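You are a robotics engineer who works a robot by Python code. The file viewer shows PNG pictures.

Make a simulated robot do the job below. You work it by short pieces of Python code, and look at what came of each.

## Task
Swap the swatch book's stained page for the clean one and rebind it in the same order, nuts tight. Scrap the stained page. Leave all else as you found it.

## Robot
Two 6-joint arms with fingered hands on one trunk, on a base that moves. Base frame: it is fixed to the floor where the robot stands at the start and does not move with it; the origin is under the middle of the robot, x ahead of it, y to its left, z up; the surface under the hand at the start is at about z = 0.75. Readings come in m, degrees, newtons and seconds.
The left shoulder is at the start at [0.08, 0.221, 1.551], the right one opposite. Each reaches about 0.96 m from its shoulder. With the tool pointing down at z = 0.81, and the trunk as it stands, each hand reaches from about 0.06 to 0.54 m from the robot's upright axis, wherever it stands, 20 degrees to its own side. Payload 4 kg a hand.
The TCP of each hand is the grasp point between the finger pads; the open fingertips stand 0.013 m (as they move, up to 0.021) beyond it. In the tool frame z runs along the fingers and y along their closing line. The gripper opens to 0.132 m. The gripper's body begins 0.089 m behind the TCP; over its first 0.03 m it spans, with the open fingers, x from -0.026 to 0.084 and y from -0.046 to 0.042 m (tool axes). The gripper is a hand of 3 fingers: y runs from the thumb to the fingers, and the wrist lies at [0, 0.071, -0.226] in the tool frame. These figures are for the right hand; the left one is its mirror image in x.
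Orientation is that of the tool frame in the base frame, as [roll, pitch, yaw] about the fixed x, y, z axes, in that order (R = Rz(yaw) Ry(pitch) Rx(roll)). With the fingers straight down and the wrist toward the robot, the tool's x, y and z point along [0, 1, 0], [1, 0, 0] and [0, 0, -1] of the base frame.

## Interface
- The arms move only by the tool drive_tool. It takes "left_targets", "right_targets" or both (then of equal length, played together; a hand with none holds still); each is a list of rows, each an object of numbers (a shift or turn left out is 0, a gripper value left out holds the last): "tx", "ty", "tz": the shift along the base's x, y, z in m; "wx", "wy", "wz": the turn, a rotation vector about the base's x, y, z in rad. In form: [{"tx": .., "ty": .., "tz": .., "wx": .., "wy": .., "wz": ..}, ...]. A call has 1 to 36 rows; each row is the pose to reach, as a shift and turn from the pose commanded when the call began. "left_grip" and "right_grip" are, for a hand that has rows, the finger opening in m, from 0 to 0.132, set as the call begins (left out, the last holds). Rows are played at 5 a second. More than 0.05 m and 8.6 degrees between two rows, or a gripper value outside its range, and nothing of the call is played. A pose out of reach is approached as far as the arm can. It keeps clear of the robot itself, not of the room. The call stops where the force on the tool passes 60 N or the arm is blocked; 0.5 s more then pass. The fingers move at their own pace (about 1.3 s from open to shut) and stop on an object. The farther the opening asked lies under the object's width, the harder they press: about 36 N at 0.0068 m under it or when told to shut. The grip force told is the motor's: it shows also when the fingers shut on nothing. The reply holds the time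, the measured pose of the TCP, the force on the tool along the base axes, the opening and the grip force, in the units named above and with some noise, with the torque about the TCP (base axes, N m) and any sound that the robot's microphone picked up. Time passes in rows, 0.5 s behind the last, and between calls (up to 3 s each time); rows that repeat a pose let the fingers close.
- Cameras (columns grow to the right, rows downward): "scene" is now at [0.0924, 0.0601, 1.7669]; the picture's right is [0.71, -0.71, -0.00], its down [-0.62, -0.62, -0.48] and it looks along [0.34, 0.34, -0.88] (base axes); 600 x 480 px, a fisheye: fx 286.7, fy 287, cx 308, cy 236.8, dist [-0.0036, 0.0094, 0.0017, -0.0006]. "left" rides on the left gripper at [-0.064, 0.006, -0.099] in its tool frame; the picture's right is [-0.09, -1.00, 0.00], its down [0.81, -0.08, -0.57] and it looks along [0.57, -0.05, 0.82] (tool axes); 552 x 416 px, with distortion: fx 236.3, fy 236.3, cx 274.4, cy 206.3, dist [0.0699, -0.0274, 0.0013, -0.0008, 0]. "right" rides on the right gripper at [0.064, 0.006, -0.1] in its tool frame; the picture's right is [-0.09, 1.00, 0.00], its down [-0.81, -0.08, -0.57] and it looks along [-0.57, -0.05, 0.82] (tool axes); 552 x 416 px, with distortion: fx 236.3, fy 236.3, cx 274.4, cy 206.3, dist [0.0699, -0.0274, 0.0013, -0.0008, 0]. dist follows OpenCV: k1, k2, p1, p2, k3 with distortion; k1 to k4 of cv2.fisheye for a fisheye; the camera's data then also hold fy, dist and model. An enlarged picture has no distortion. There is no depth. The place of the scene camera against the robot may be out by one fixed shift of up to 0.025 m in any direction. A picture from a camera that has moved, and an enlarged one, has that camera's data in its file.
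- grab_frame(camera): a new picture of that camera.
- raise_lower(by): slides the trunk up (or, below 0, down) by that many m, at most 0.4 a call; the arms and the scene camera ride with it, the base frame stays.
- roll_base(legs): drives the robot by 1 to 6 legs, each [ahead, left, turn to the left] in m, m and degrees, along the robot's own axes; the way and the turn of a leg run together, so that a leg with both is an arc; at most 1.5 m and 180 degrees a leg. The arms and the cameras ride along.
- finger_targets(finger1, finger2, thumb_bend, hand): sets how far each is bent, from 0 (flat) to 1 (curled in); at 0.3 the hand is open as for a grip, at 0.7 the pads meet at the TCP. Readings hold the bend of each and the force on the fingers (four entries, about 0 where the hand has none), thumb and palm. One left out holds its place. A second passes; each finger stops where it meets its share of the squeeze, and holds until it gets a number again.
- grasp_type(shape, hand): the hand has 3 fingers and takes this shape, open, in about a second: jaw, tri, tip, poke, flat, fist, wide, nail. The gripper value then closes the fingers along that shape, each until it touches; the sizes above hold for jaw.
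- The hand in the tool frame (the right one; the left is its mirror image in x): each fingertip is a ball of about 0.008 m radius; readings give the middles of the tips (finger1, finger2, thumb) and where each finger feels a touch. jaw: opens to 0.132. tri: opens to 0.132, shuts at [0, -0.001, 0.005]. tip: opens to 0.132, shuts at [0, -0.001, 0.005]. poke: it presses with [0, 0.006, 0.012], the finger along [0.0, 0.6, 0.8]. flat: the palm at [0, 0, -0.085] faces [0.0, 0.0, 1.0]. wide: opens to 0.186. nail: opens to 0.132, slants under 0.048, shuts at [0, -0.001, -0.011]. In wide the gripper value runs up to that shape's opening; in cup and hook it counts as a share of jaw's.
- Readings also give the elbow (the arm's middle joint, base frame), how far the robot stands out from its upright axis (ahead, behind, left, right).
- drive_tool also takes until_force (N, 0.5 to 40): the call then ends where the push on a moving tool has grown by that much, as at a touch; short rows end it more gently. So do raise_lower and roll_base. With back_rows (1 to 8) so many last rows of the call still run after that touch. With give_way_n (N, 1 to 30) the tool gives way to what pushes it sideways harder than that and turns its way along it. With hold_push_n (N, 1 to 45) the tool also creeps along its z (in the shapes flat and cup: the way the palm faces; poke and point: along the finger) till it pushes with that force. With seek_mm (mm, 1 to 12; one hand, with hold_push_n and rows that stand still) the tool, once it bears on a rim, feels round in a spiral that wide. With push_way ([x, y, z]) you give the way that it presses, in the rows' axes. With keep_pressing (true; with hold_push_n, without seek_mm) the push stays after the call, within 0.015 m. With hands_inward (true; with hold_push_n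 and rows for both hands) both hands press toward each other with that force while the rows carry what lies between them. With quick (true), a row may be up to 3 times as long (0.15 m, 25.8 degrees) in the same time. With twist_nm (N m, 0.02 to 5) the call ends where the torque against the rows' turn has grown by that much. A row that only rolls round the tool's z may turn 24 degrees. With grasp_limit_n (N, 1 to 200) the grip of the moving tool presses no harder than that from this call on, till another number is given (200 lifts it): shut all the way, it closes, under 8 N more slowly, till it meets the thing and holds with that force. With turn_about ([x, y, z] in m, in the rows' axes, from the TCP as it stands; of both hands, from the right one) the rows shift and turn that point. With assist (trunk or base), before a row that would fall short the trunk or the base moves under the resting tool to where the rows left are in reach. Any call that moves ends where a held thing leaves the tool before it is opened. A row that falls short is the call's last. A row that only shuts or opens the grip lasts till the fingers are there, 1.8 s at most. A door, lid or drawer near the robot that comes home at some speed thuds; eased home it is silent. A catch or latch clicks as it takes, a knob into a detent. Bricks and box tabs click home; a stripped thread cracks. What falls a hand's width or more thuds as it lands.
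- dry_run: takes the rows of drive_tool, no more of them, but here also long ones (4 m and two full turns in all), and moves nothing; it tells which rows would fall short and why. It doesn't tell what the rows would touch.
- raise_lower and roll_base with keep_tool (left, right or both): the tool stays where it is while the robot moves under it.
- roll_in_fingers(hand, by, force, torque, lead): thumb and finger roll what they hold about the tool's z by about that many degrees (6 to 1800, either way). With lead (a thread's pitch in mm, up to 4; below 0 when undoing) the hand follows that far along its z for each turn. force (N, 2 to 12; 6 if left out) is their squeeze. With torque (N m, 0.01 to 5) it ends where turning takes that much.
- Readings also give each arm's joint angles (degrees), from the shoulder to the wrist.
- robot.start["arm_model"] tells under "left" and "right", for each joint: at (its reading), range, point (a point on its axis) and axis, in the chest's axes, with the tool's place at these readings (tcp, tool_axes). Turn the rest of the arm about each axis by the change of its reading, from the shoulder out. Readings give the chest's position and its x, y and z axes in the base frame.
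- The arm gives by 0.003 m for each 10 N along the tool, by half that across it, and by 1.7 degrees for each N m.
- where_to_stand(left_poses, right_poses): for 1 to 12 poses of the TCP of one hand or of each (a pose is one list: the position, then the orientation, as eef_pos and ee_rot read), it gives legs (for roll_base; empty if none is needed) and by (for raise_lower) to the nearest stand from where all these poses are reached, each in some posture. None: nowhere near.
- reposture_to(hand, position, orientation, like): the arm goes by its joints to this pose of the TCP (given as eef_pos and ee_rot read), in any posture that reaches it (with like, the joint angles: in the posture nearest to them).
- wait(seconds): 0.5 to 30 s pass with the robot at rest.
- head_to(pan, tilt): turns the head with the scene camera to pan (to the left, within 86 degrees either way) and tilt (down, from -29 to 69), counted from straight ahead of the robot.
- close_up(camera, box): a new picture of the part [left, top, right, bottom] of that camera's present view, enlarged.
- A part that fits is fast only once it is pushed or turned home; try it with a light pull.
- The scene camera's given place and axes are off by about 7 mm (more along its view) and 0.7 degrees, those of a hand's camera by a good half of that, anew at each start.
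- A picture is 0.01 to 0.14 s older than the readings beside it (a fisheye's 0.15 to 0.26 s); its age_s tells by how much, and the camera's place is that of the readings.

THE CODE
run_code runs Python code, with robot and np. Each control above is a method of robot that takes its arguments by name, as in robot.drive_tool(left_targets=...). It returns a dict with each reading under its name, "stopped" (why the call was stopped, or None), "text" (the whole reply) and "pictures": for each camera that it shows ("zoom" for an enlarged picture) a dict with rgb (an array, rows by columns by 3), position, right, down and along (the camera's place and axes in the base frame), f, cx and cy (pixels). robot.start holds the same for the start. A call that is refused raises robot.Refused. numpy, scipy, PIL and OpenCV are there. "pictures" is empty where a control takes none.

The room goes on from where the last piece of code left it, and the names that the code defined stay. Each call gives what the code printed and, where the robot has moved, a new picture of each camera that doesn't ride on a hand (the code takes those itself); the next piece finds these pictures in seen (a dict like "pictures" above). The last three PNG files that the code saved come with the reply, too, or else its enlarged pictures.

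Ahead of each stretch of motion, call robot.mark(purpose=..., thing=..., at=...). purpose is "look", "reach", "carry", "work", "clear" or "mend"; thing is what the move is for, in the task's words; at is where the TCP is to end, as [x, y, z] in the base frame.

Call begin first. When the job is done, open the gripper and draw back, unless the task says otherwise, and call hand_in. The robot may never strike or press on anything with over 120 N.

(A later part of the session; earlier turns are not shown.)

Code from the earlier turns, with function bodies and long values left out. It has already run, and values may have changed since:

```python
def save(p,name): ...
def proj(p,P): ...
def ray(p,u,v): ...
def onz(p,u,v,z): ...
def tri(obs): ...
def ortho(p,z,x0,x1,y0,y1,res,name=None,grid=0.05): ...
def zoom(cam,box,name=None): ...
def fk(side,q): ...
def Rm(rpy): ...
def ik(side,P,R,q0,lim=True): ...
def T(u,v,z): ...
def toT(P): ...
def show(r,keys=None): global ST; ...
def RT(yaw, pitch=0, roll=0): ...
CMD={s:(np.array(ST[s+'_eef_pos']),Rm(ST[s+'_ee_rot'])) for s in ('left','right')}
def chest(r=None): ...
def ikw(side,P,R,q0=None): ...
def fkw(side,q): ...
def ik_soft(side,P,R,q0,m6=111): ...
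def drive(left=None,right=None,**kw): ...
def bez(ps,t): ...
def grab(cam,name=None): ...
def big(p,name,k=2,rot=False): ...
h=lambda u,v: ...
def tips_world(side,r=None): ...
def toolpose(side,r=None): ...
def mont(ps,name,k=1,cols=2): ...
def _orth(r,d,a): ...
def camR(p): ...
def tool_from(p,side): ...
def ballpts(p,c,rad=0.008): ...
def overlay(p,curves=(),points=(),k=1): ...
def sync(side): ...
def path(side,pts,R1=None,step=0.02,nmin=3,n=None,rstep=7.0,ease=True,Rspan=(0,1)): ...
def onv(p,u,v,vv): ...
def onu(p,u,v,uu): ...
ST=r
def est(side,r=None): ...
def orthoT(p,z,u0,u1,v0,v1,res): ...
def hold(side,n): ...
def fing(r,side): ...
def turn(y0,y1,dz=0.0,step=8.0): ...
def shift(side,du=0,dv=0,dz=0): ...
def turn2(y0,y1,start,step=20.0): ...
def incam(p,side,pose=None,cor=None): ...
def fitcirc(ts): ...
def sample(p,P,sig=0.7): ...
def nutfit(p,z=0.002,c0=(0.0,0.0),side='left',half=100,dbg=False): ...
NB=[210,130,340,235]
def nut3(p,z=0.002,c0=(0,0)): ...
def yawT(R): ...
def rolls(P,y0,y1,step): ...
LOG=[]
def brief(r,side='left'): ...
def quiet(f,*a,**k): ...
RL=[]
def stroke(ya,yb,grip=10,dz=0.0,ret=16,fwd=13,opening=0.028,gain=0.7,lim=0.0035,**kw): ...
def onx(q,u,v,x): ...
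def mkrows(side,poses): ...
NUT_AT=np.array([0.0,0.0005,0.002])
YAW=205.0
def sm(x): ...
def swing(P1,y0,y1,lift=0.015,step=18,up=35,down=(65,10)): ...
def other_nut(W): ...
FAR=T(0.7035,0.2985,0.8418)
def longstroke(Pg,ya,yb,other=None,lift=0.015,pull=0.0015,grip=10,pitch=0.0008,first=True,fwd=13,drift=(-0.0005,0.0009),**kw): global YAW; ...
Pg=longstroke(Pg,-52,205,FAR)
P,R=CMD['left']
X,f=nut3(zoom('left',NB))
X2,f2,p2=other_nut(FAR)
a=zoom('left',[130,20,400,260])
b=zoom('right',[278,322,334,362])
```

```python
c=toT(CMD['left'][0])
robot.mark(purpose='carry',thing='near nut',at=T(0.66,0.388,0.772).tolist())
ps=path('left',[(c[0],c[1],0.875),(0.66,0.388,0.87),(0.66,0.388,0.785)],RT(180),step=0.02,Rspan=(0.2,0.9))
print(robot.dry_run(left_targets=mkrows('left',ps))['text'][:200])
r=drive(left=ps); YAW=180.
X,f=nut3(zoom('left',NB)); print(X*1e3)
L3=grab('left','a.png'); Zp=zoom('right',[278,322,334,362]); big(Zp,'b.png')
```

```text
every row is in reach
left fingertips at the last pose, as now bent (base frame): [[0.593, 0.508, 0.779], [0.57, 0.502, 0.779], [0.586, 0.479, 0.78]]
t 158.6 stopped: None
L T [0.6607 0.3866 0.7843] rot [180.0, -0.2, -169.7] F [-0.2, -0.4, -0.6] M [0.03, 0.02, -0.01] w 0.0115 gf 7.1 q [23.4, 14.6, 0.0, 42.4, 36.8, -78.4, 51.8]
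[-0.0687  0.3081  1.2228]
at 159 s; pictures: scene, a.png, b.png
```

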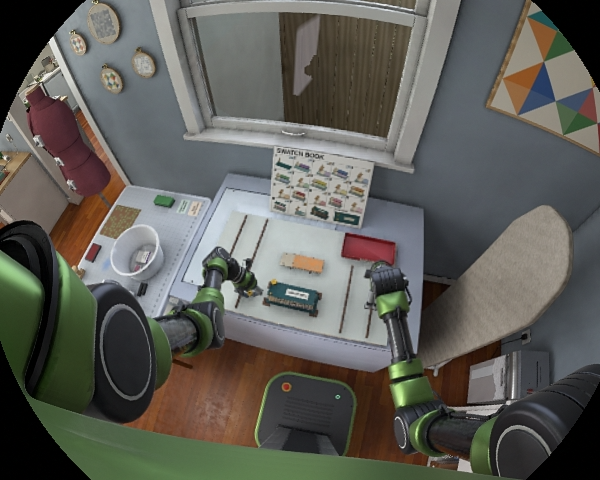

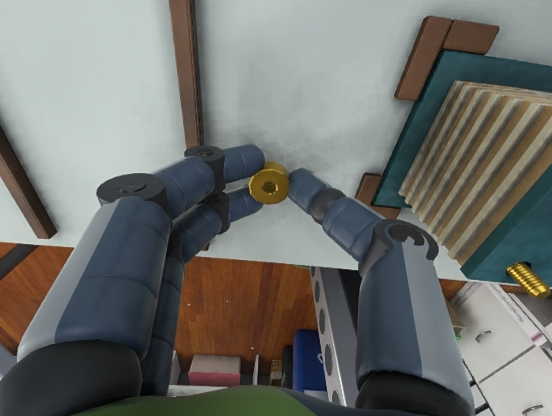

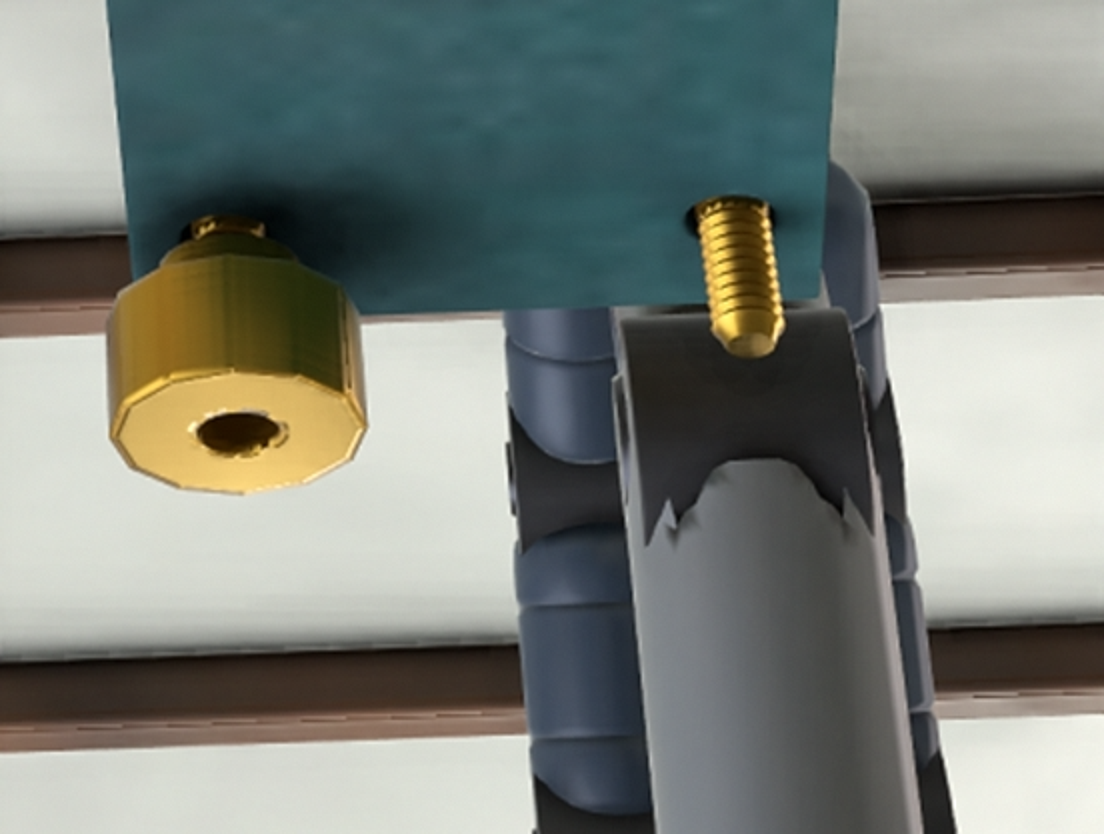

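```python
P,R=CMD['left']
ps=[(P+[0,0,-0.003*i],R) for i in range(1,8)]
r=drive(left=ps,until_force=2.0); fing(r,'left'); print(toT(CMD['left'][0]))
p=zoom('left',NB); X,f=nut3(p); print(X*1e3); big(p,'a.png'); print(toT(tool_from(p,'left')[0]))
```

```text
t 160.0 stopped: stopped in row 4 (left hand): the force on the tool changed by as much as was asked; the commanded pose now lies on the row's line, as far along as the tool got
L T [0.6608 0.3859 0.7758] rot [180.0, -0.2, -169.7] F [-0.1, 0.3, 0.5] M [-0.03, -0.03, -0.01] w 0.0118 gf 8.3 q [23.4, 16.6, 0.0, 37.4, 37.2, -76.0, 49.9]
  tips [[-0.0122, 0.0115, 0.0038], [0.0116, 0.0096, 0.0053], [-0.0001, -0.0156, 0.0039]] ff [4.6, 4.1, 0.1, 0.0, 6.8, 0.0] touch [[-0.0086, 0.0075, 0.004], [0.0067, 0.0057, 0.0044], [0.0003, -0.0103, 0.0051]] meanF None {}
[0.6608 0.3859 0.7758]
[-0.1615  0.3285  1.0678]
[0.661  0.3876 0.7775]
at 160 s; pictures: scene, a.png
```

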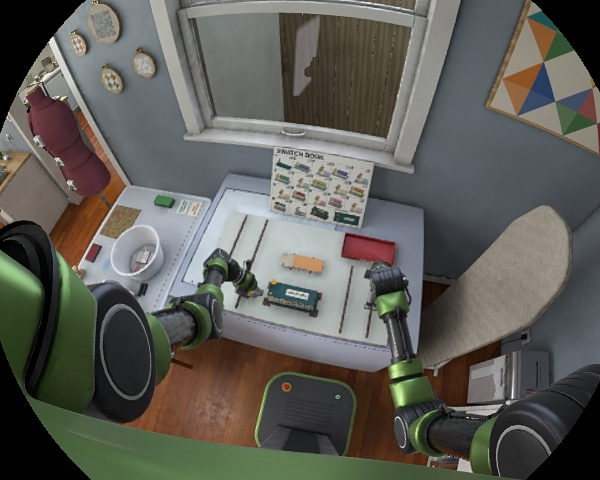

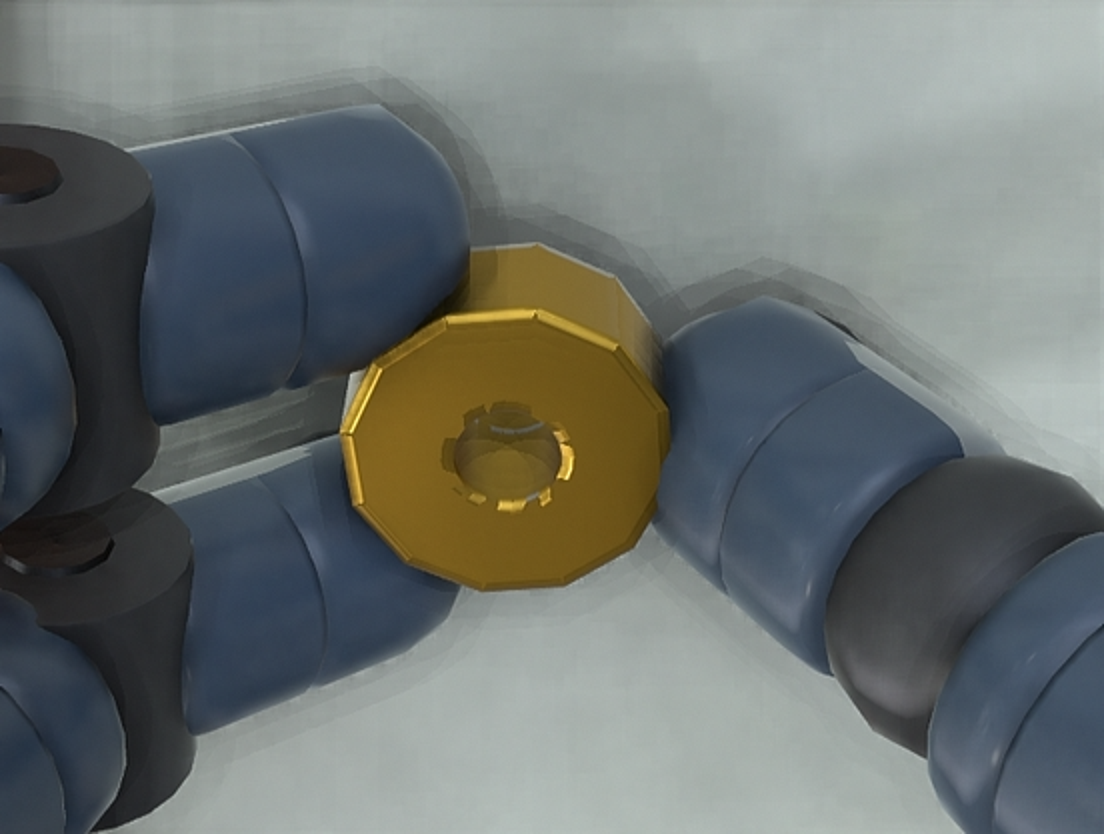

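```python
CMD['left']=(T(0.66,0.388,0.7765),RT(180))
robot.mark(purpose='clear',thing='near nut',at=T(0.66,0.388,0.80).tolist())
r=drive(left=hold('left',1),left_grip=0.032)
p=zoom('left',NB); X,f=nut3(p); NUT1=CMD['left'][0]+CMD['left'][1]@X; print(X*1e3,toT(NUT1),f['mad'])
robot.mark(purpose='reach',thing='far nut',at=T(0.7035,0.299,0.845).tolist())
ps=path('left',[(0.66,0.388,0.866),(0.7035,0.299,0.863)],step=0.016,n=17)
s=np.linspace(0,1,len(ps)+1)[1:]; ys=180+(-60-180)*sm((s-0.15)/0.85*0.9+0.05*(s>0.15)); ys=180-240*(0.5*np.clip((s-0.15)/0.85,0,1)+0.5*sm((s-0.15)/0.85))
ps=[(P,RT(y)) for (P,R),y in zip(ps,ys)]
print([(round(P[2],3),round(y)) for (P,R),y in zip(ps,ys)])
d=robot.dry_run(left_targets=mkrows('left',ps))['text']; print(d[:200])
if 'every row' in d:
    r=drive(left=ps,quick=True); YAW=-60.
    X2,f2,p2=other_nut(FAR); print(X2*1e3,toT(CMD['left'][0]+CMD['left'][1]@X2),f2['mad']); big(p2,'a.png')
```

```text
t 161.3 stopped: None
L T [0.6605 0.3859 0.7757] rot [180.0, -0.2, -169.7] F [0.1, -0.3, -0.8] M [0.02, -0.05, 0.04] w 0.0329 gf 0.1 q [23.4, 16.6, 0.0, 37.4, 37.2, -75.9, 49.9]
[-0.0978  0.469   4.6656] [0.6601 0.3885 0.7718] 0.01520557821935685
[(np.float64(0.781), 180), (np.float64(0.788), 180), (np.float64(0.796), 176), (np.float64(0.807), 165), (np.float64(0.818), 150), (np.float64(0.831), 134), (np.float64(0.845), 116), (np.float64(0.858), 96), (np.float64(0.865), 76), (np.float64(0.865), 55), (np.float64(0.865), 35), (np.float64(0.864), 15), (np.float64(0.864), -4), (np.float64(0.864), -22), (np.float64(0.863), -37), (np.float64(0.863), -50), (np.float64(0.863), -60)]
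every row is in reach
left fingertips at the last pose, as now bent (base frame): [[0.616, 0.408, 0.858], [0.631, 0.39, 0.858], [0.661, 0.431, 0.859]]
t 166.1 stopped: None
L T [0.7033 0.2975 0.8627] rot [179.8, 0.2, -49.8] F [1.2, 0.0, 0.0] M [0.0, 0.02, 0.03] w 0.0325 gf 0.2 q [-6.0, -2.1, 0.0, 78.3, -31.4, -46.4, -128.6]
[ 2.5405 -0.0428 21.5436] [0.7048 0.2968 0.8415] 0.015780771846725383
at 166 s; pictures: scene, a.png
```

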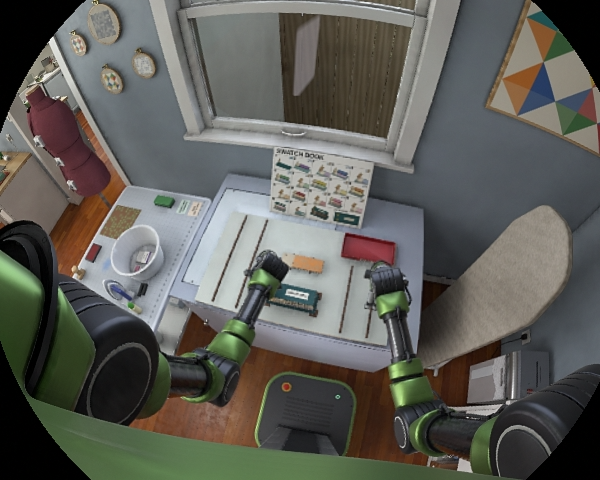

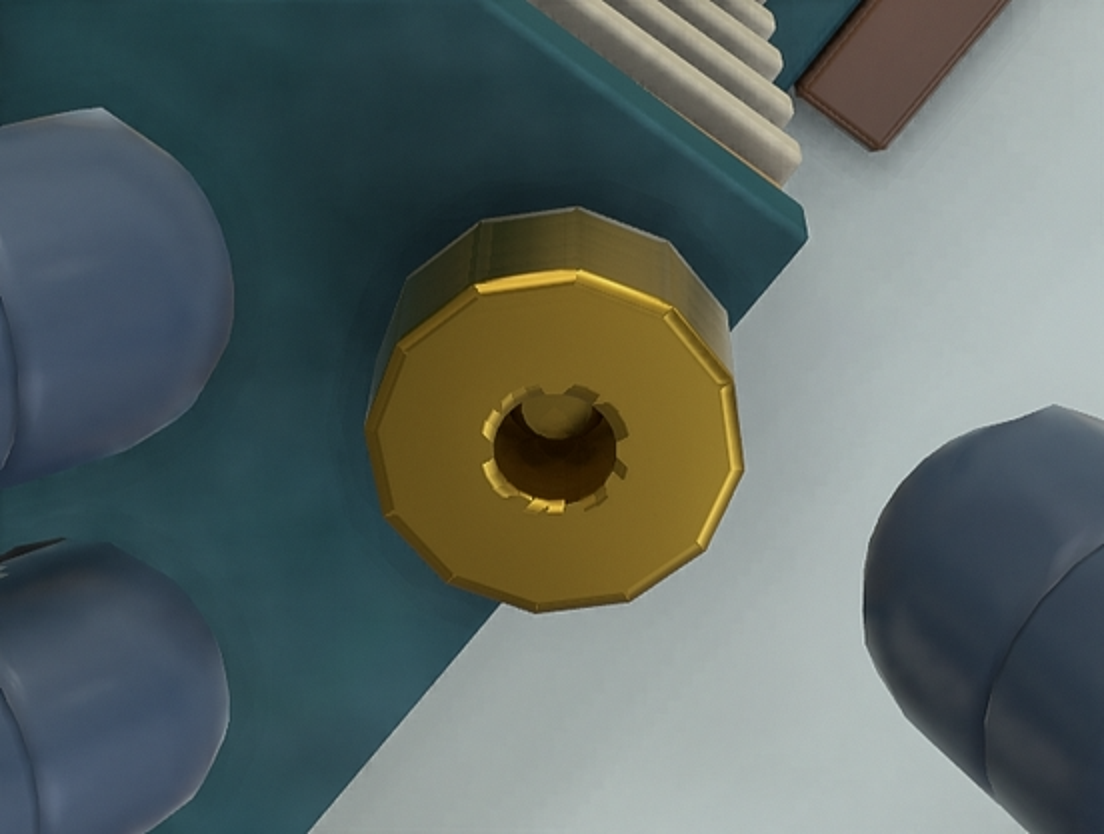

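```python
FARPAT=p2; FARPOSE=CMD['left']
P,R=CMD['left']; Pg=P+R@(X2-np.array([0,0.0008,0.0012]))
r=drive(left=path('left',[toT(Pg)],step=0.007),left_grip=0.028)
p=zoom('left',NB); X,f=nut3(p); print(X*1e3,f['ph']); FARPAT2=p; FARPOSE2=CMD['left']
assert np.abs(X-np.array([0,0.0008,0.0012])).max()<0.002 and brief(r)<2.5
P=CMD['left'][0]+R@(X-np.array([0,0.0008,0.0012]))*0.8
robot.mark(purpose='work',thing='far nut',at=toT(P).tolist() and P.tolist())
r=drive(left=[(P,R)]*5+rolls(P,-60,-28,6),left_grip=0.0,grasp_limit_n=200); fing(r,'left'); YAW=-28.
p3=zoom('left',NB); X,f=nut3(p3); print(X*1e3,f['ph']); mont([p,p3],'a.png')
```

```text
t 167.3 stopped: None
L T [0.7061 0.2957 0.8438] rot [179.8, 0.3, -49.8] F [-0.3, 0.4, 0.2] M [-0.04, -0.02, 0.03] w 0.0261 gf 0.0 q [-6.3, -0.4, 0.0, 73.0, -33.5, -43.6, -125.4]
[-0.9762  1.1497  2.8967] 1.283784371655578
t 170.1 stopped: None
L T [0.7071 0.3041 0.8463] rot [-179.6, -0.2, -18.1] F [1.1, 22.4, 7.6] M [-0.09, 0.0, 0.0] w 0.0011 gf 35.8 q [-9.2, 4.3, 0.0, 67.7, -42.9, -63.7, -92.5]
  tips [[-0.0119, -0.012, -0.0056], [0.0122, -0.0137, -0.0061], [-0.0001, -0.0018, -0.0025]] ff [1.9, 1.3, 0.0, 0.0, 26.3, 0.1] touch [[-0.0089, 0.0089, -0.006], [0.0093, 0.0056, -0.0049], [0.0012, 0.0001, -0.0015]] meanF None {}
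[ 4.1211 -2.3777  8.2005] 9.446713857647518
at 170 s; pictures: scene, a.png
```

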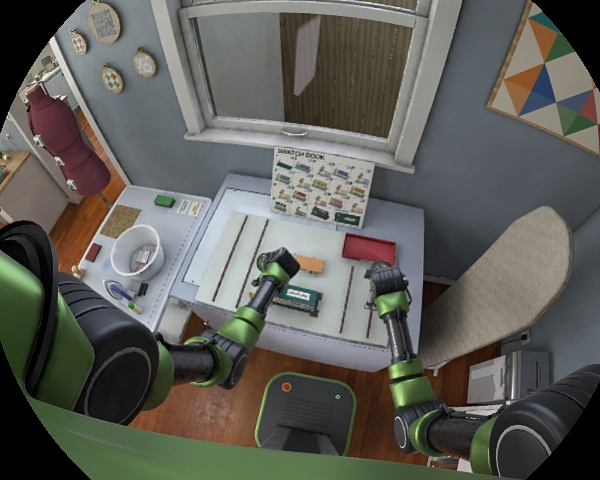

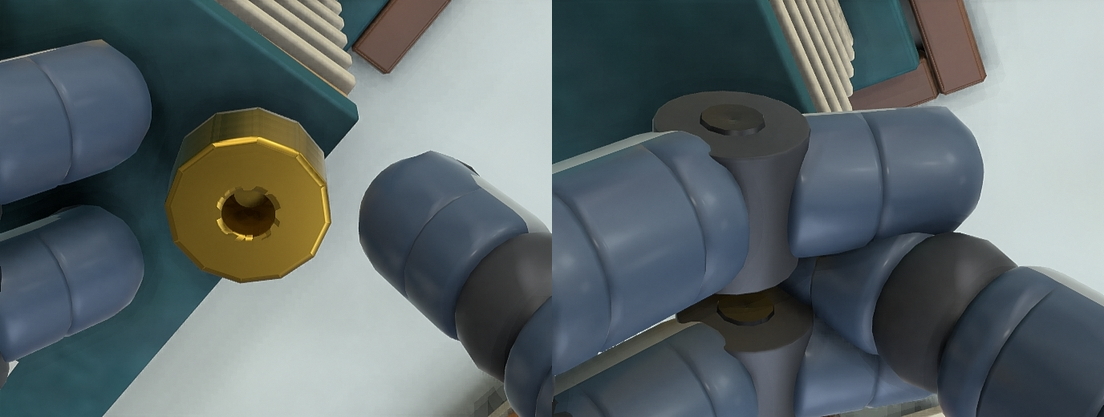

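```python
grab('left','a.png'); b=zoom('right',[245,215,355,380]); big(b,'b.png'); zoom('scene',[258,262,328,332],'c.png'); print(toT(CMD['left'][0]))
```

```text
[0.7049 0.2978 0.8413]
at 170 s; pictures: a.png, b.png, c.png
```

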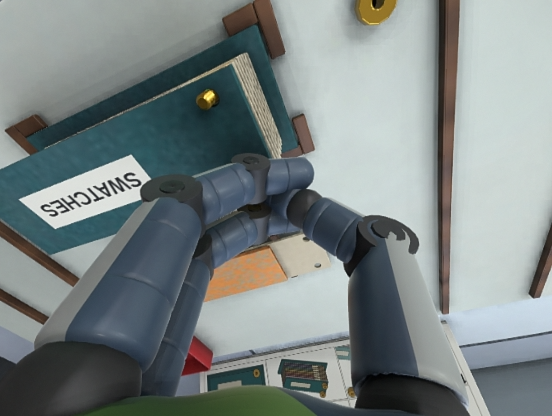

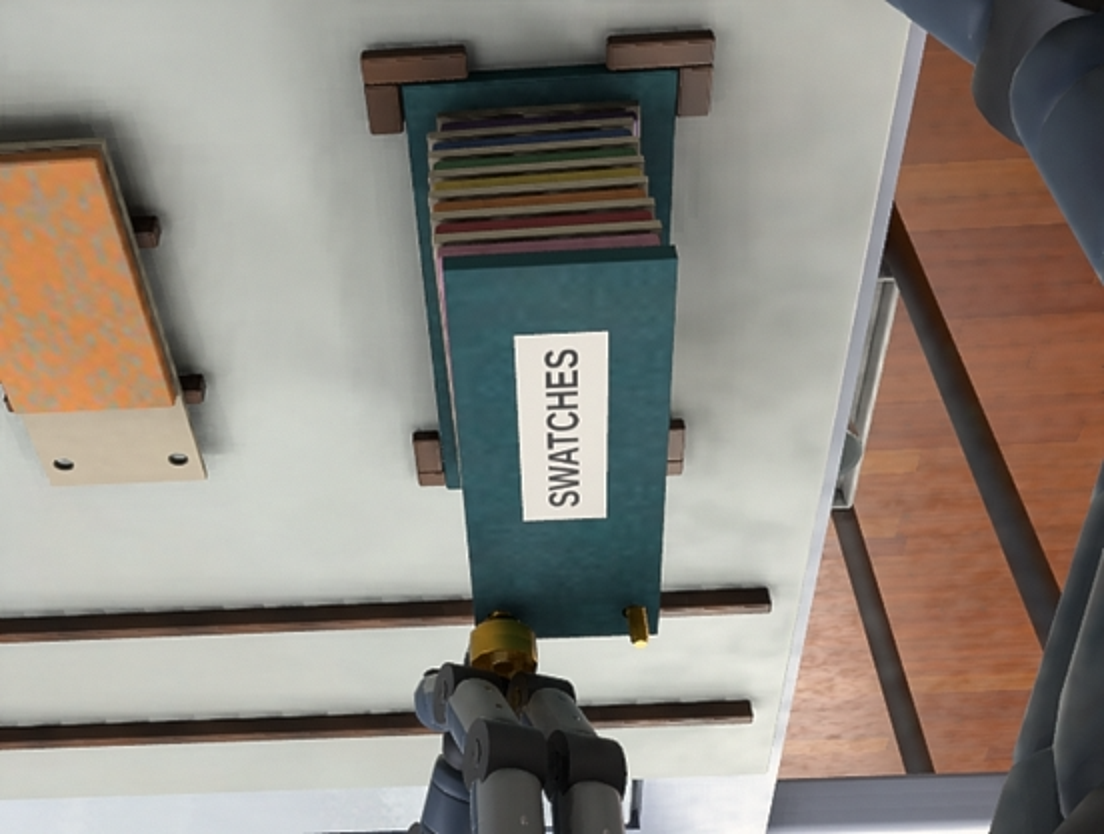

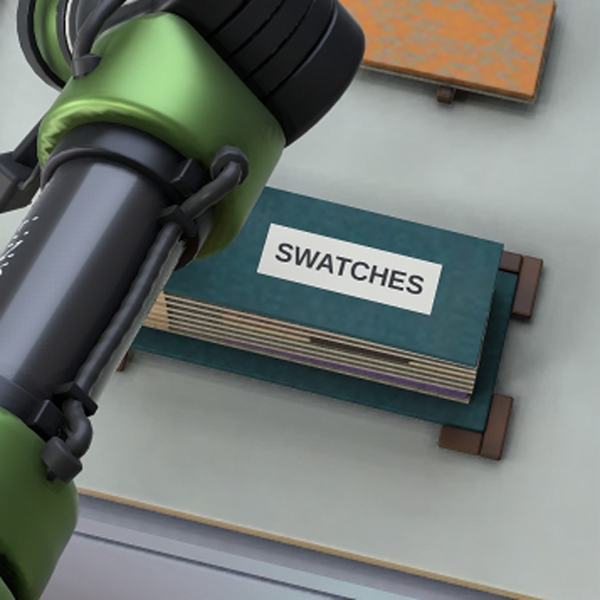

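```python
print(ST['left_bend'])
robot.mark(purpose='mend',thing='far nut',at=T(0.7049,0.2978,0.858).tolist())
r=robot.finger_targets(thumb_bend=0.61,hand='left'); show(r,['left']); fing(r,'left'); print(r['left_bend'])
b=zoom('right',[245,215,355,380]); big(b,'b.png'); grab('left','a.png')
```

```text
[0.8, 0.81, 0.82]
t 171.2 stopped: None
L T [0.7054 0.2994 0.8427] rot [-179.8, 0.0, -18.2] F [0.3, 8.2, 1.5] M [-0.03, 0.03, 0.01] w 0.001 gf 0.1 q [-9.6, 4.4, 0.0, 67.2, -42.9, -63.8, -91.9]
  tips [[-0.0125, -0.0179, -0.0075], [0.0123, -0.0186, -0.0091], [0.0004, -0.0093, -0.0018]] ff [0.1, 0.0, 0.0, 0.1, 0.0, 0.0] touch None meanF [0.04, 12.98, 3.46] {}
[0.83, 0.83, 0.65]
at 171 s; pictures: scene, b.png, a.png
```

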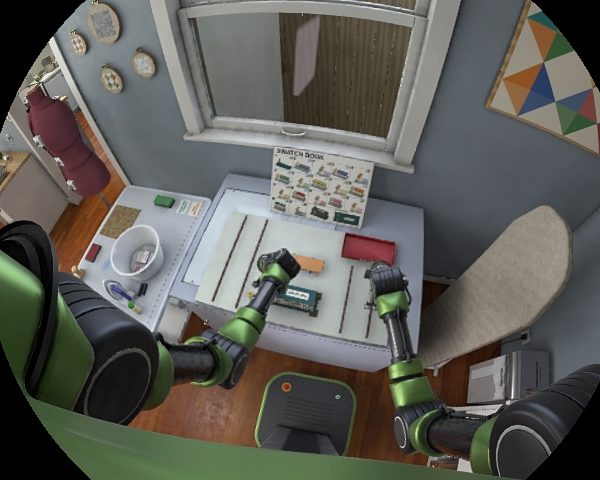

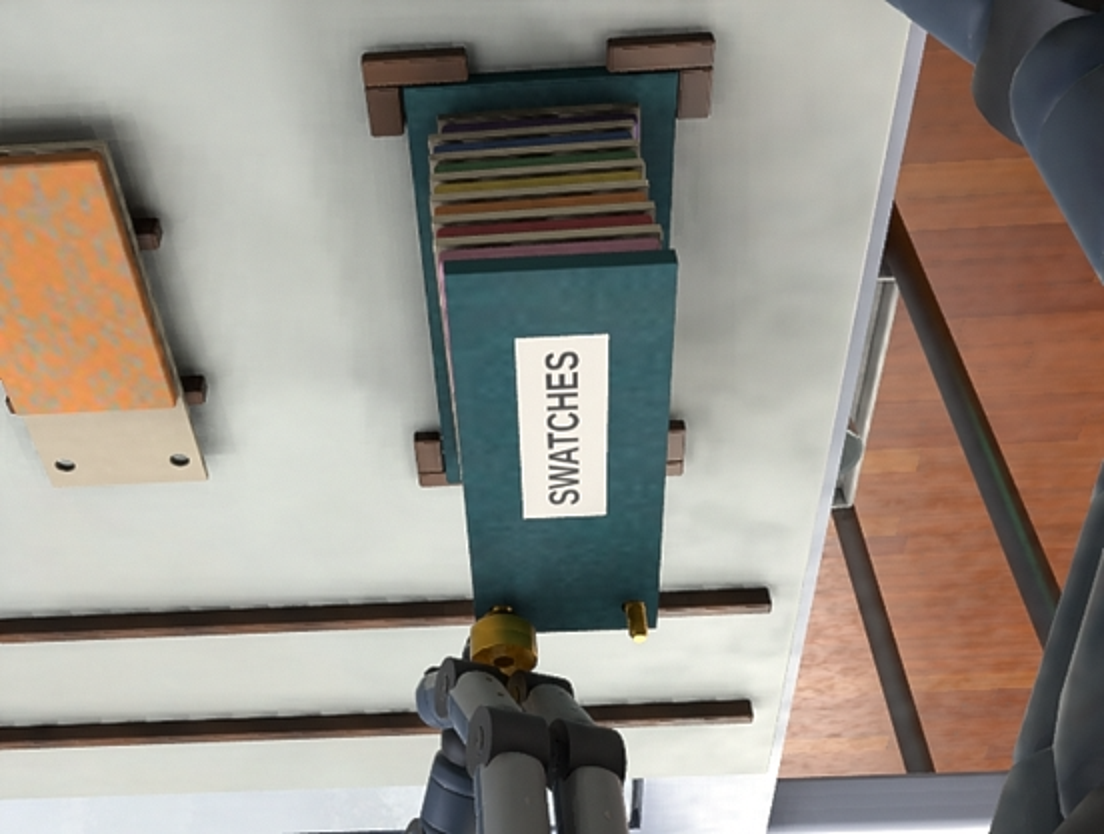

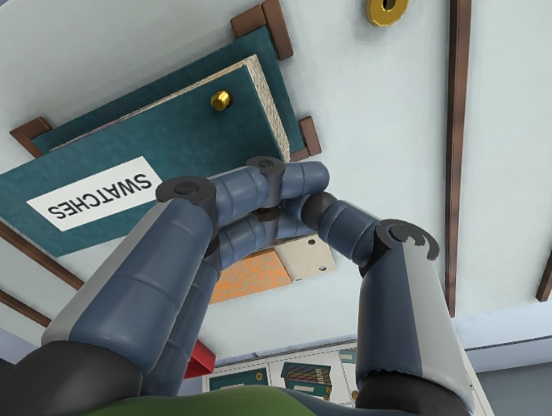

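```python
r=robot.finger_targets(thumb_bend=0.58,hand='left'); show(r,['left']); fing(r,'left'); print(r['left_bend'])
P,R=CMD['left']
if brief(r)<6:
    r=drive(left=[(P+[0,0,0.005*i],R) for i in (1,2.5,4)])
    P=CMD['left'][0]
    r=drive(left=[(P,R)]+rolls(P,-28,-60,11),left_grip=0.027); YAW=-60.
    X2,f2,p2=other_nut(FAR); print(X2*1e3,toT(CMD['left'][0]+CMD['left'][1]@X2),f2['mad'],f2['ph']); mont([FARPAT,p2],'a.png')
b=zoom('right',[245,215,355,380]); big(b,'b.png')
```

```text
t 172.1 stopped: None
L T [0.7052 0.2989 0.8424] rot [-179.9, 0.0, -18.2] F [-0.9, 6.2, 1.2] M [-0.01, 0.01, 0.01] w 0.001 gf 0.0 q [-9.6, 4.4, 0.0, 67.1, -42.9, -63.7, -91.9]
  tips [[-0.0121, -0.0193, -0.0097], [0.0123, -0.0186, -0.0091], [-0.0005, -0.0087, -0.004]] ff [0.0, 0.1, 0.0, 0.0, 0.0, 0.1] touch None meanF [-0.32, 7.44, 1.2] {}
[0.83, 0.84, 0.64]
at 172 s; pictures: scene, b.png
```

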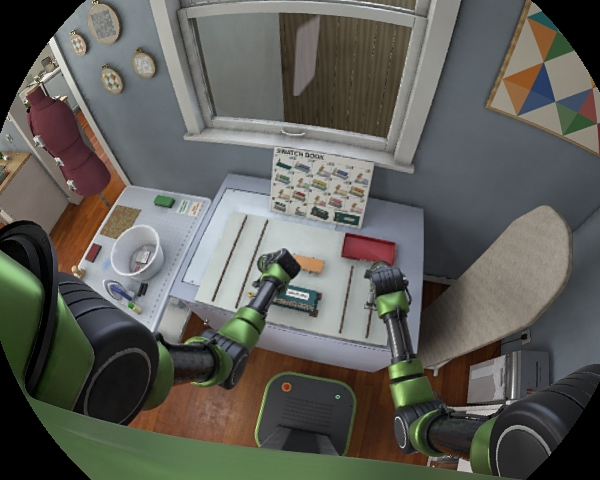

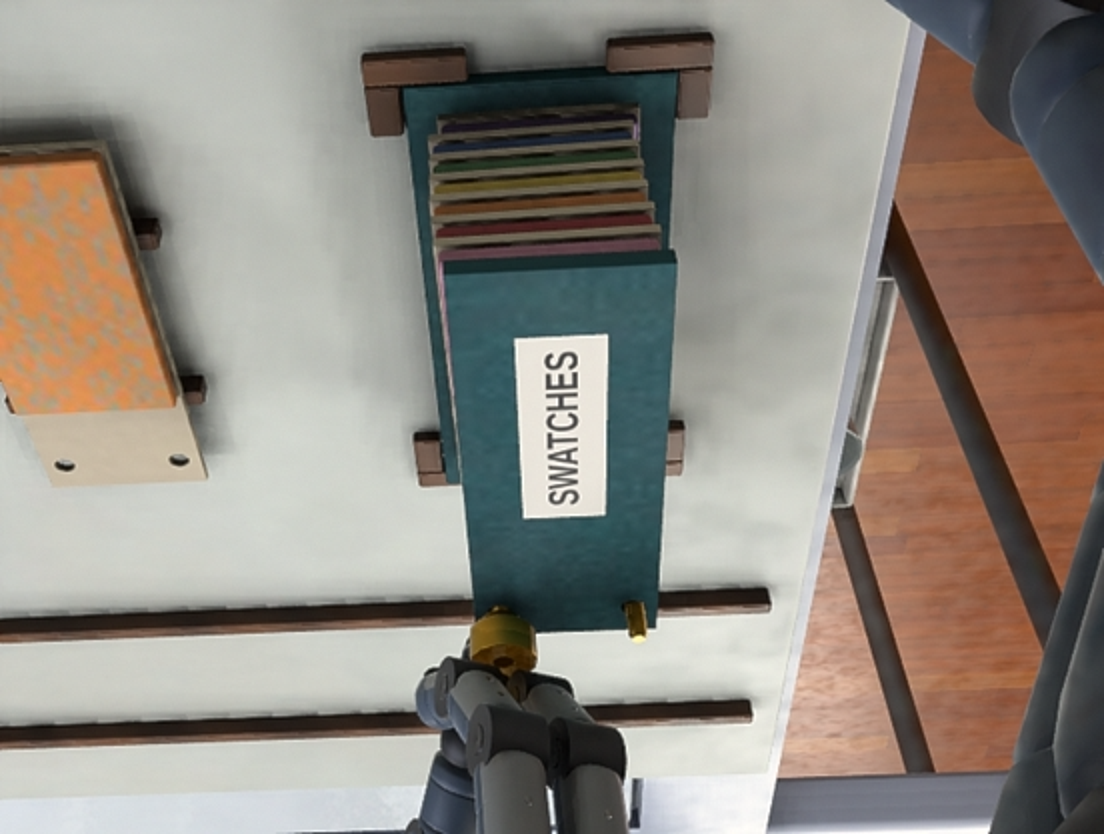

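```python
P,R=CMD['left']
r=drive(left=[(P+T(0.0003*i,0.0025*i,0.0005*i),R) for i in (1,2,3,4)]); fing(r,'left'); print(r['left_bend'])
b=zoom('right',[245,215,355,380]); big(b,'b.png'); grab('left','a.png')
```

```text
t 173.4 stopped: None
L T [0.7066 0.3057 0.8439] rot [180.0, -0.1, -18.2] F [0.1, -0.1, -0.4] M [0.0, 0.02, -0.02] w 0.001 gf 0.0 q [-8.3, 4.4, 0.0, 67.3, -42.6, -62.9, -93.0]
  tips [[-0.0121, -0.0193, -0.0097], [0.0123, -0.0186, -0.0091], [-0.0005, -0.0087, -0.004]] ff [0.1, 0.0, 0.0, 0.1, 0.1, 0.0] touch None meanF None {}
[0.83, 0.84, 0.64]
at 173 s; pictures: scene, b.png, a.png
```

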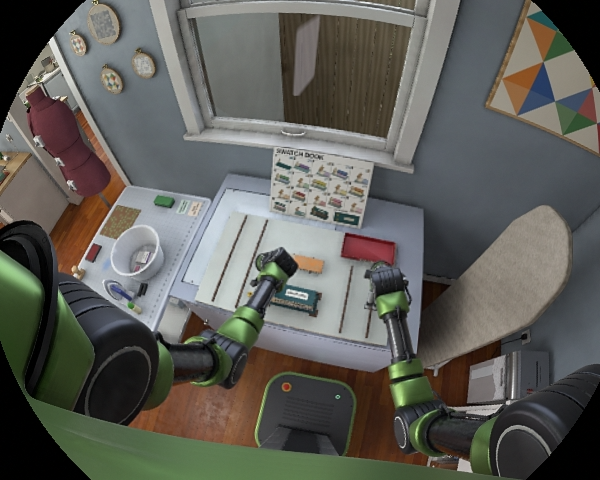

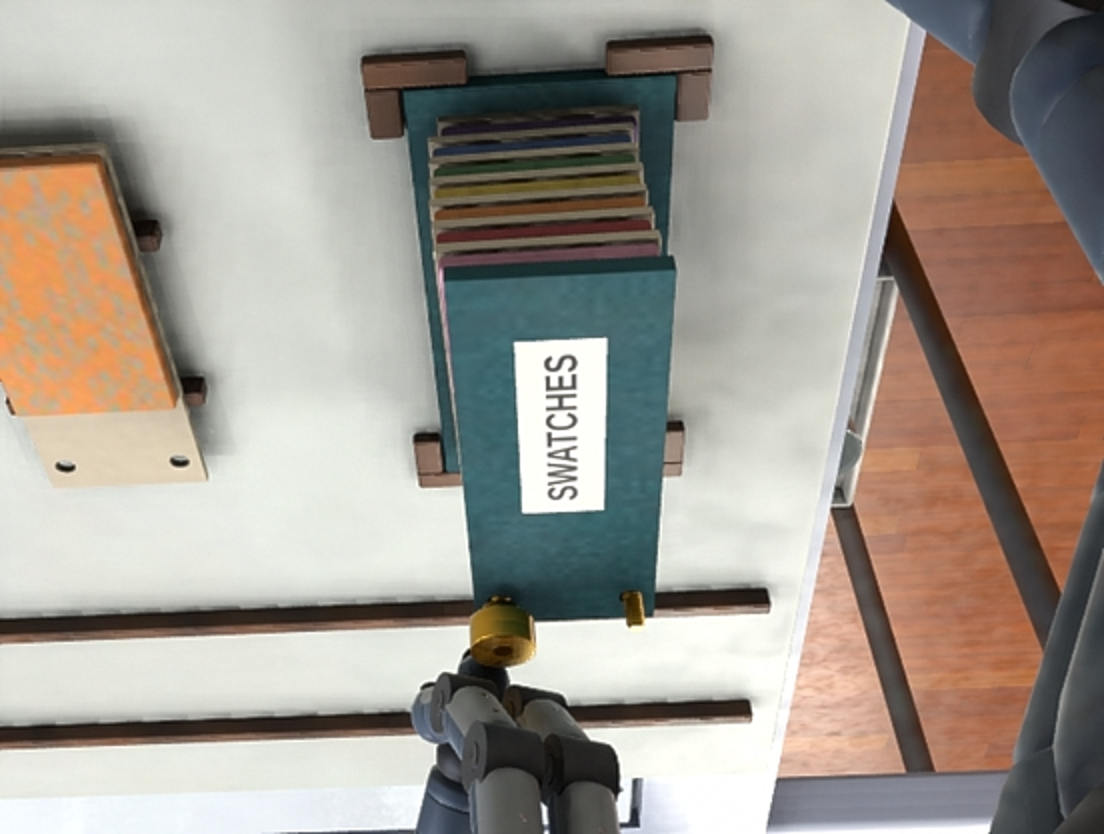

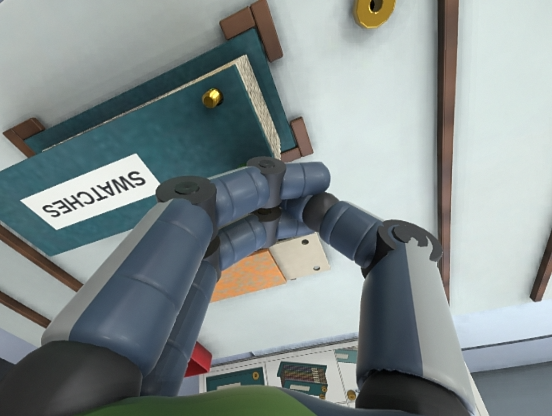

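```python
P,R=CMD['left']
r=drive(left=[(P+[0,0,0.005*i],R) for i in (1,2.5,4)])
P=CMD['left'][0]; P1=T(0.7045,0.298,0.863)
ps=[(P,R)]*2+[(P+(P1-P)*t,R_) for t,(p_,R_) in zip(np.linspace(0,1,6)[1:],rolls(P,-28,-60,6.5))]
r=drive(left=ps,left_grip=0.027); YAW=-60.; fing(r,'left'); print(r['left_bend'])
X2,f2,p2=other_nut(FAR); print(X2*1e3,toT(CMD['left'][0]+CMD['left'][1]@X2),f2['mad'],f2['ph']); mont([FARPAT,p2],'a.png')
b=zoom('right',[245,215,355,380]); big(b,'b.png')
```

```text
t 174.5 stopped: None
L T [0.707  0.3031 0.8637] rot [-179.9, 0.0, -18.2] F [0.9, -0.4, 0.2] M [0.02, 0.03, 0.05] w 0.001 gf 0.1 q [-8.6, 3.1, 0.0, 72.3, -41.5, -65.9, -95.6]
t 177.0 stopped: None
L T [0.7039 0.2949 0.8624] rot [179.8, -0.2, -50.1] F [0.2, -0.1, 0.2] M [0.04, -0.02, -0.01] w 0.0263 gf 0.0 q [-6.1, -2.0, 0.0, 78.2, -30.9, -46.2, -128.7]
  tips [[-0.0124, 0.0211, 0.005], [0.0113, 0.0214, 0.0051], [-0.0002, -0.0223, 0.0041]] ff [0.0, 0.0, 0.1, 0.0, 0.0, 0.0] touch None meanF None {}
[0.62, 0.62, 0.62]
[-0.8934  0.4212 21.5732] [0.7037 0.2986 0.8414] 0.013762414585396891 22.685684939522837
at 177 s; pictures: scene, a.png, b.png
```

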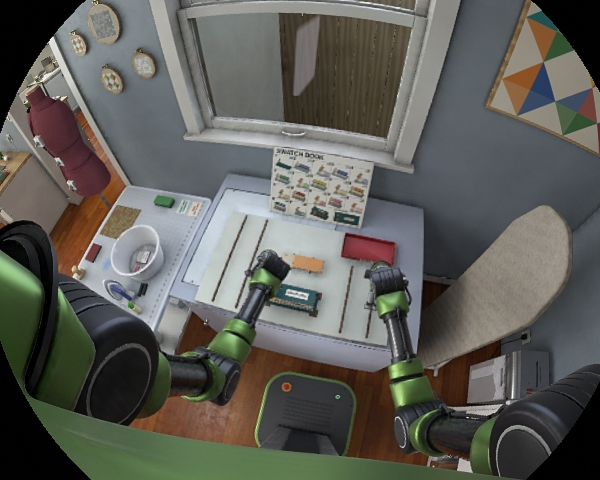

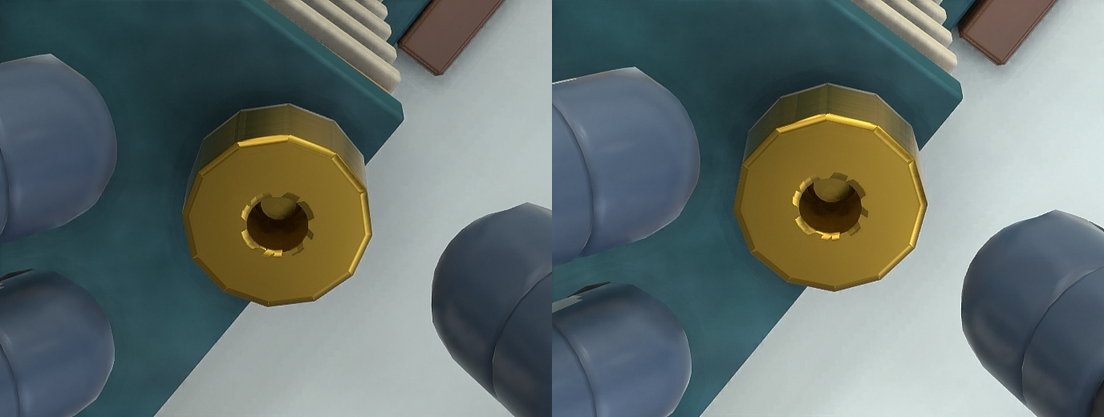

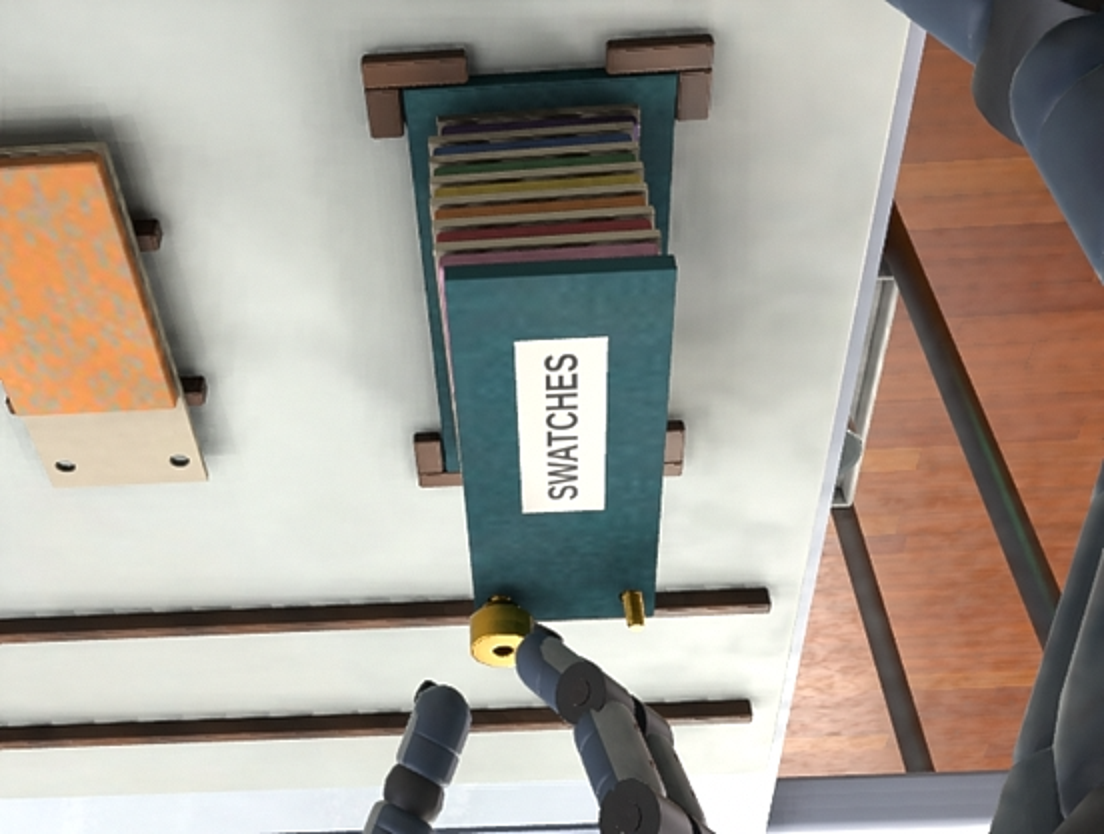

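```python
AT=np.array([0,0.0008,0.0])
robot.mark(purpose='reach',thing='far nut',at=T(0.7037,0.2986,0.8414).tolist())
P,R=CMD['left']; Pg=P+R@(X2-AT)
r=drive(left=path('left',[toT(Pg)],step=0.007)+[(Pg,R)])
p=zoom('left',NB); X,f=nut3(p); print(X*1e3,f['ph']); fing(r,'left')
assert np.abs(X-AT).max()<0.0025 and brief(r)<4
P=CMD['left'][0]+R@(X-AT)*0.8
robot.mark(purpose='work',thing='far nut',at=P.tolist())
r=drive(left=[(P,R)]*4,left_grip=0.0,grasp_limit_n=20); fing(r,'left')
p3=zoom('left',NB); X,f=nut3(p3); print(X*1e3,f['ph']); mont([p,p3],'a.png')
```

```text
t 178.3 stopped: None
L T [0.7059 0.297  0.8426] rot [179.8, -0.2, -50.0] F [-0.8, -0.3, 2.2] M [-0.03, 0.08, -0.03] w 0.0267 gf 0.0 q [-5.7, -0.6, 0.0, 73.0, -32.7, -42.8, -126.3]
[0.6437 2.2094 1.7062] 22.76739495272856
  tips [[-0.0124, 0.0211, 0.005], [0.0113, 0.0214, 0.0051], [-0.0002, -0.0223, 0.0041]] ff [0.6, 2.1, 0.0, 0.1, 0.0, 0.0] touch [[-0.0116, 0.0206, 0.0136], [0.0106, 0.0214, 0.0139], None] meanF None {}
t 179.6 stopped: None
L T [0.7041 0.2971 0.8425] rot [179.7, -0.2, -50.0] F [-1.6, -1.4, 5.4] M [-0.05, 0.02, -0.02] w 0.0126 gf 3.5 q [-5.8, -0.6, 0.0, 72.9, -32.6, -42.8, -126.2]
  tips [[-0.0119, 0.0123, 0.0054], [0.0116, 0.0129, 0.0049], [0.0, -0.0183, 0.0049]] ff [1.2, 5.4, 0.0, 0.1, 0.8, 0.1] touch [[-0.0094, 0.0095, 0.0099], [0.0113, 0.0115, 0.0138], [0.0008, -0.0095, 0.0053]] meanF [-1.59, -0.8, 4.7] {}
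[0.4283 0.4536 1.5212] 22.952859954797862
at 180 s; pictures: scene, a.png
```

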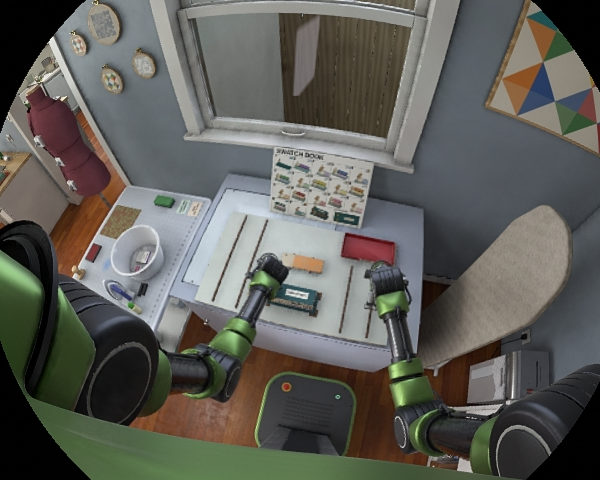

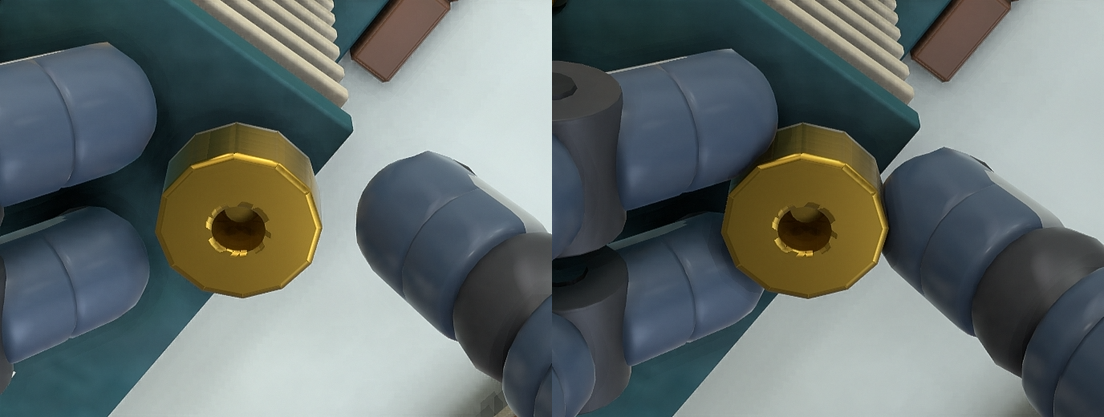

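```python
P=CMD['left'][0]+[0,0,0.0015]; R=CMD['left'][1]
r=drive(left=[(P,R)]*3+rolls(P,-60,-35,6)); fing(r,'left'); YAW=-35.
p3=zoom('left',NB); X,f=nut3(p3); print(X*1e3,f['ph']); mont([p,p3],'a.png')
```

```text
t 181.6 stopped: None
L T [0.7052 0.2986 0.8413] rot [180.0, 0.1, -25.1] F [1.0, 5.4, -0.7] M [0.02, 0.0, -0.09] w 0.008 gf 19.9 q [-9.2, 2.8, 0.0, 69.1, -42.2, -59.2, -98.1]
  tips [[-0.012, 0.0058, 0.0036], [0.0117, 0.0024, 0.0021], [0.0001, -0.0096, 0.0021]] ff [14.4, 7.3, 0.0, 0.1, 17.6, 0.0] touch [[-0.01, 0.0048, 0.0023], [0.0098, 0.0026, 0.0021], [-0.0015, -0.0078, 0.003]] meanF None {}
[-0.4235  2.4887 -0.2322] 9.249693253165887
at 182 s; pictures: scene, a.png
```

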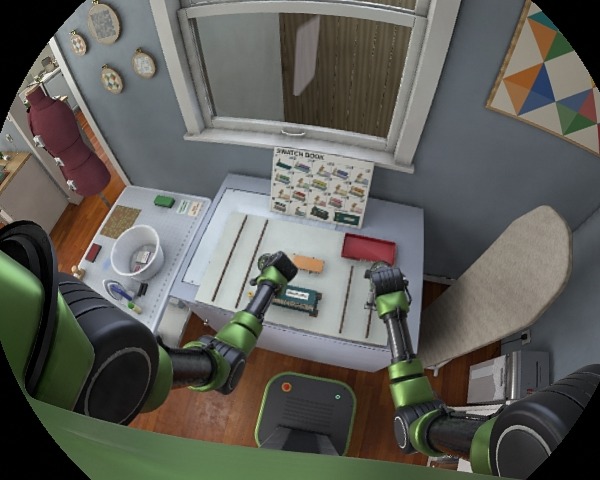

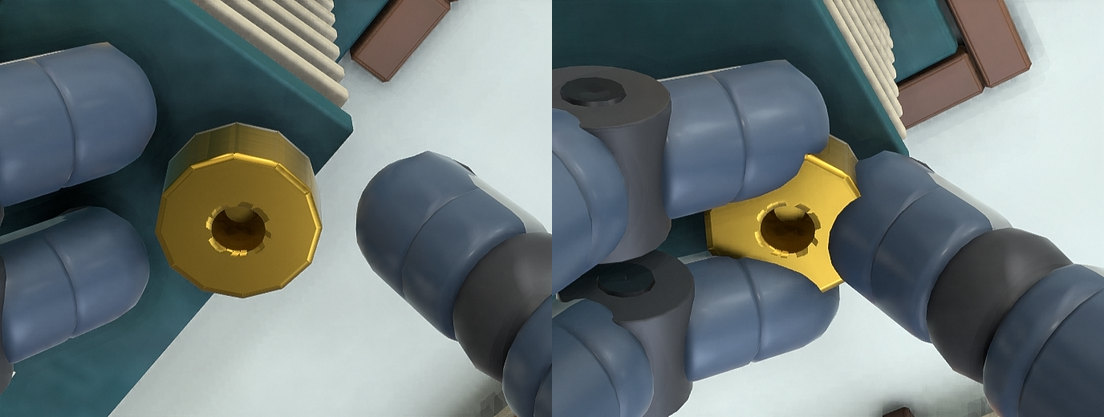

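```python
P,R=CMD['left']; P=P+[0,0,0.0012]
r=drive(left=[(P,R)]*2+rolls(P,-35,-60,12),left_grip=0.027); YAW=-60.; fing(r,'left')
p=zoom('left',NB); X,f=nut3(p); print(X*1e3,f['ph']); AT=np.array([0,0.0005,0.0022])
assert np.abs(X-AT).max()<0.003 and brief(r)<4
P,R=CMD['left']; P=P+R@(X-AT)*0.8
r=drive(left=[(P,R)]*3+rolls(P,-60,-25,7),left_grip=0.008,grasp_limit_n=18); fing(r,'left'); YAW=-25.
p3=zoom('left',NB); X,f=nut3(p3); print(X*1e3,f['ph']); mont([p,p3],'a.png')
```

```text
t 183.4 stopped: None
L T [0.7064 0.2945 0.8434] rot [180.0, -0.2, -50.0] F [0.8, 0.1, 0.2] M [-0.01, -0.02, 0.0] w 0.0279 gf 0.1 q [-6.3, -0.8, 0.0, 73.3, -33.2, -43.1, -125.6]
  tips [[-0.0127, 0.022, 0.0049], [0.0121, 0.0213, 0.0061], [-0.0008, -0.022, 0.0037]] ff [0.0, 0.6, 0.0, 0.0, 0.0, 0.0] touch [None, [0.0105, 0.0211, 0.015], None] meanF None {}
[-1.575   0.9337  2.4473] 12.66239223294267
t 185.5 stopped: None
L T [0.7044 0.298  0.8421] rot [-179.8, -0.2, -14.9] F [1.7, 3.7, -0.2] M [0.0, 0.0, -0.03] w 0.0149 gf 18.1 q [-9.9, 4.5, 0.0, 67.1, -42.9, -66.0, -89.2]
  tips [[-0.0114, 0.0129, 0.0033], [0.012, 0.0104, 0.004], [-0.0002, -0.0144, 0.0023]] ff [8.2, 7.1, 0.1, 0.0, 16.2, 0.0] touch [[-0.0082, 0.009, 0.0036], [0.0068, 0.0072, 0.0042], [0.0005, -0.0085, 0.0033]] meanF None {}
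[-0.4102  2.1231  0.5535] 20.069113822671167
at 185 s; pictures: scene, a.png
```

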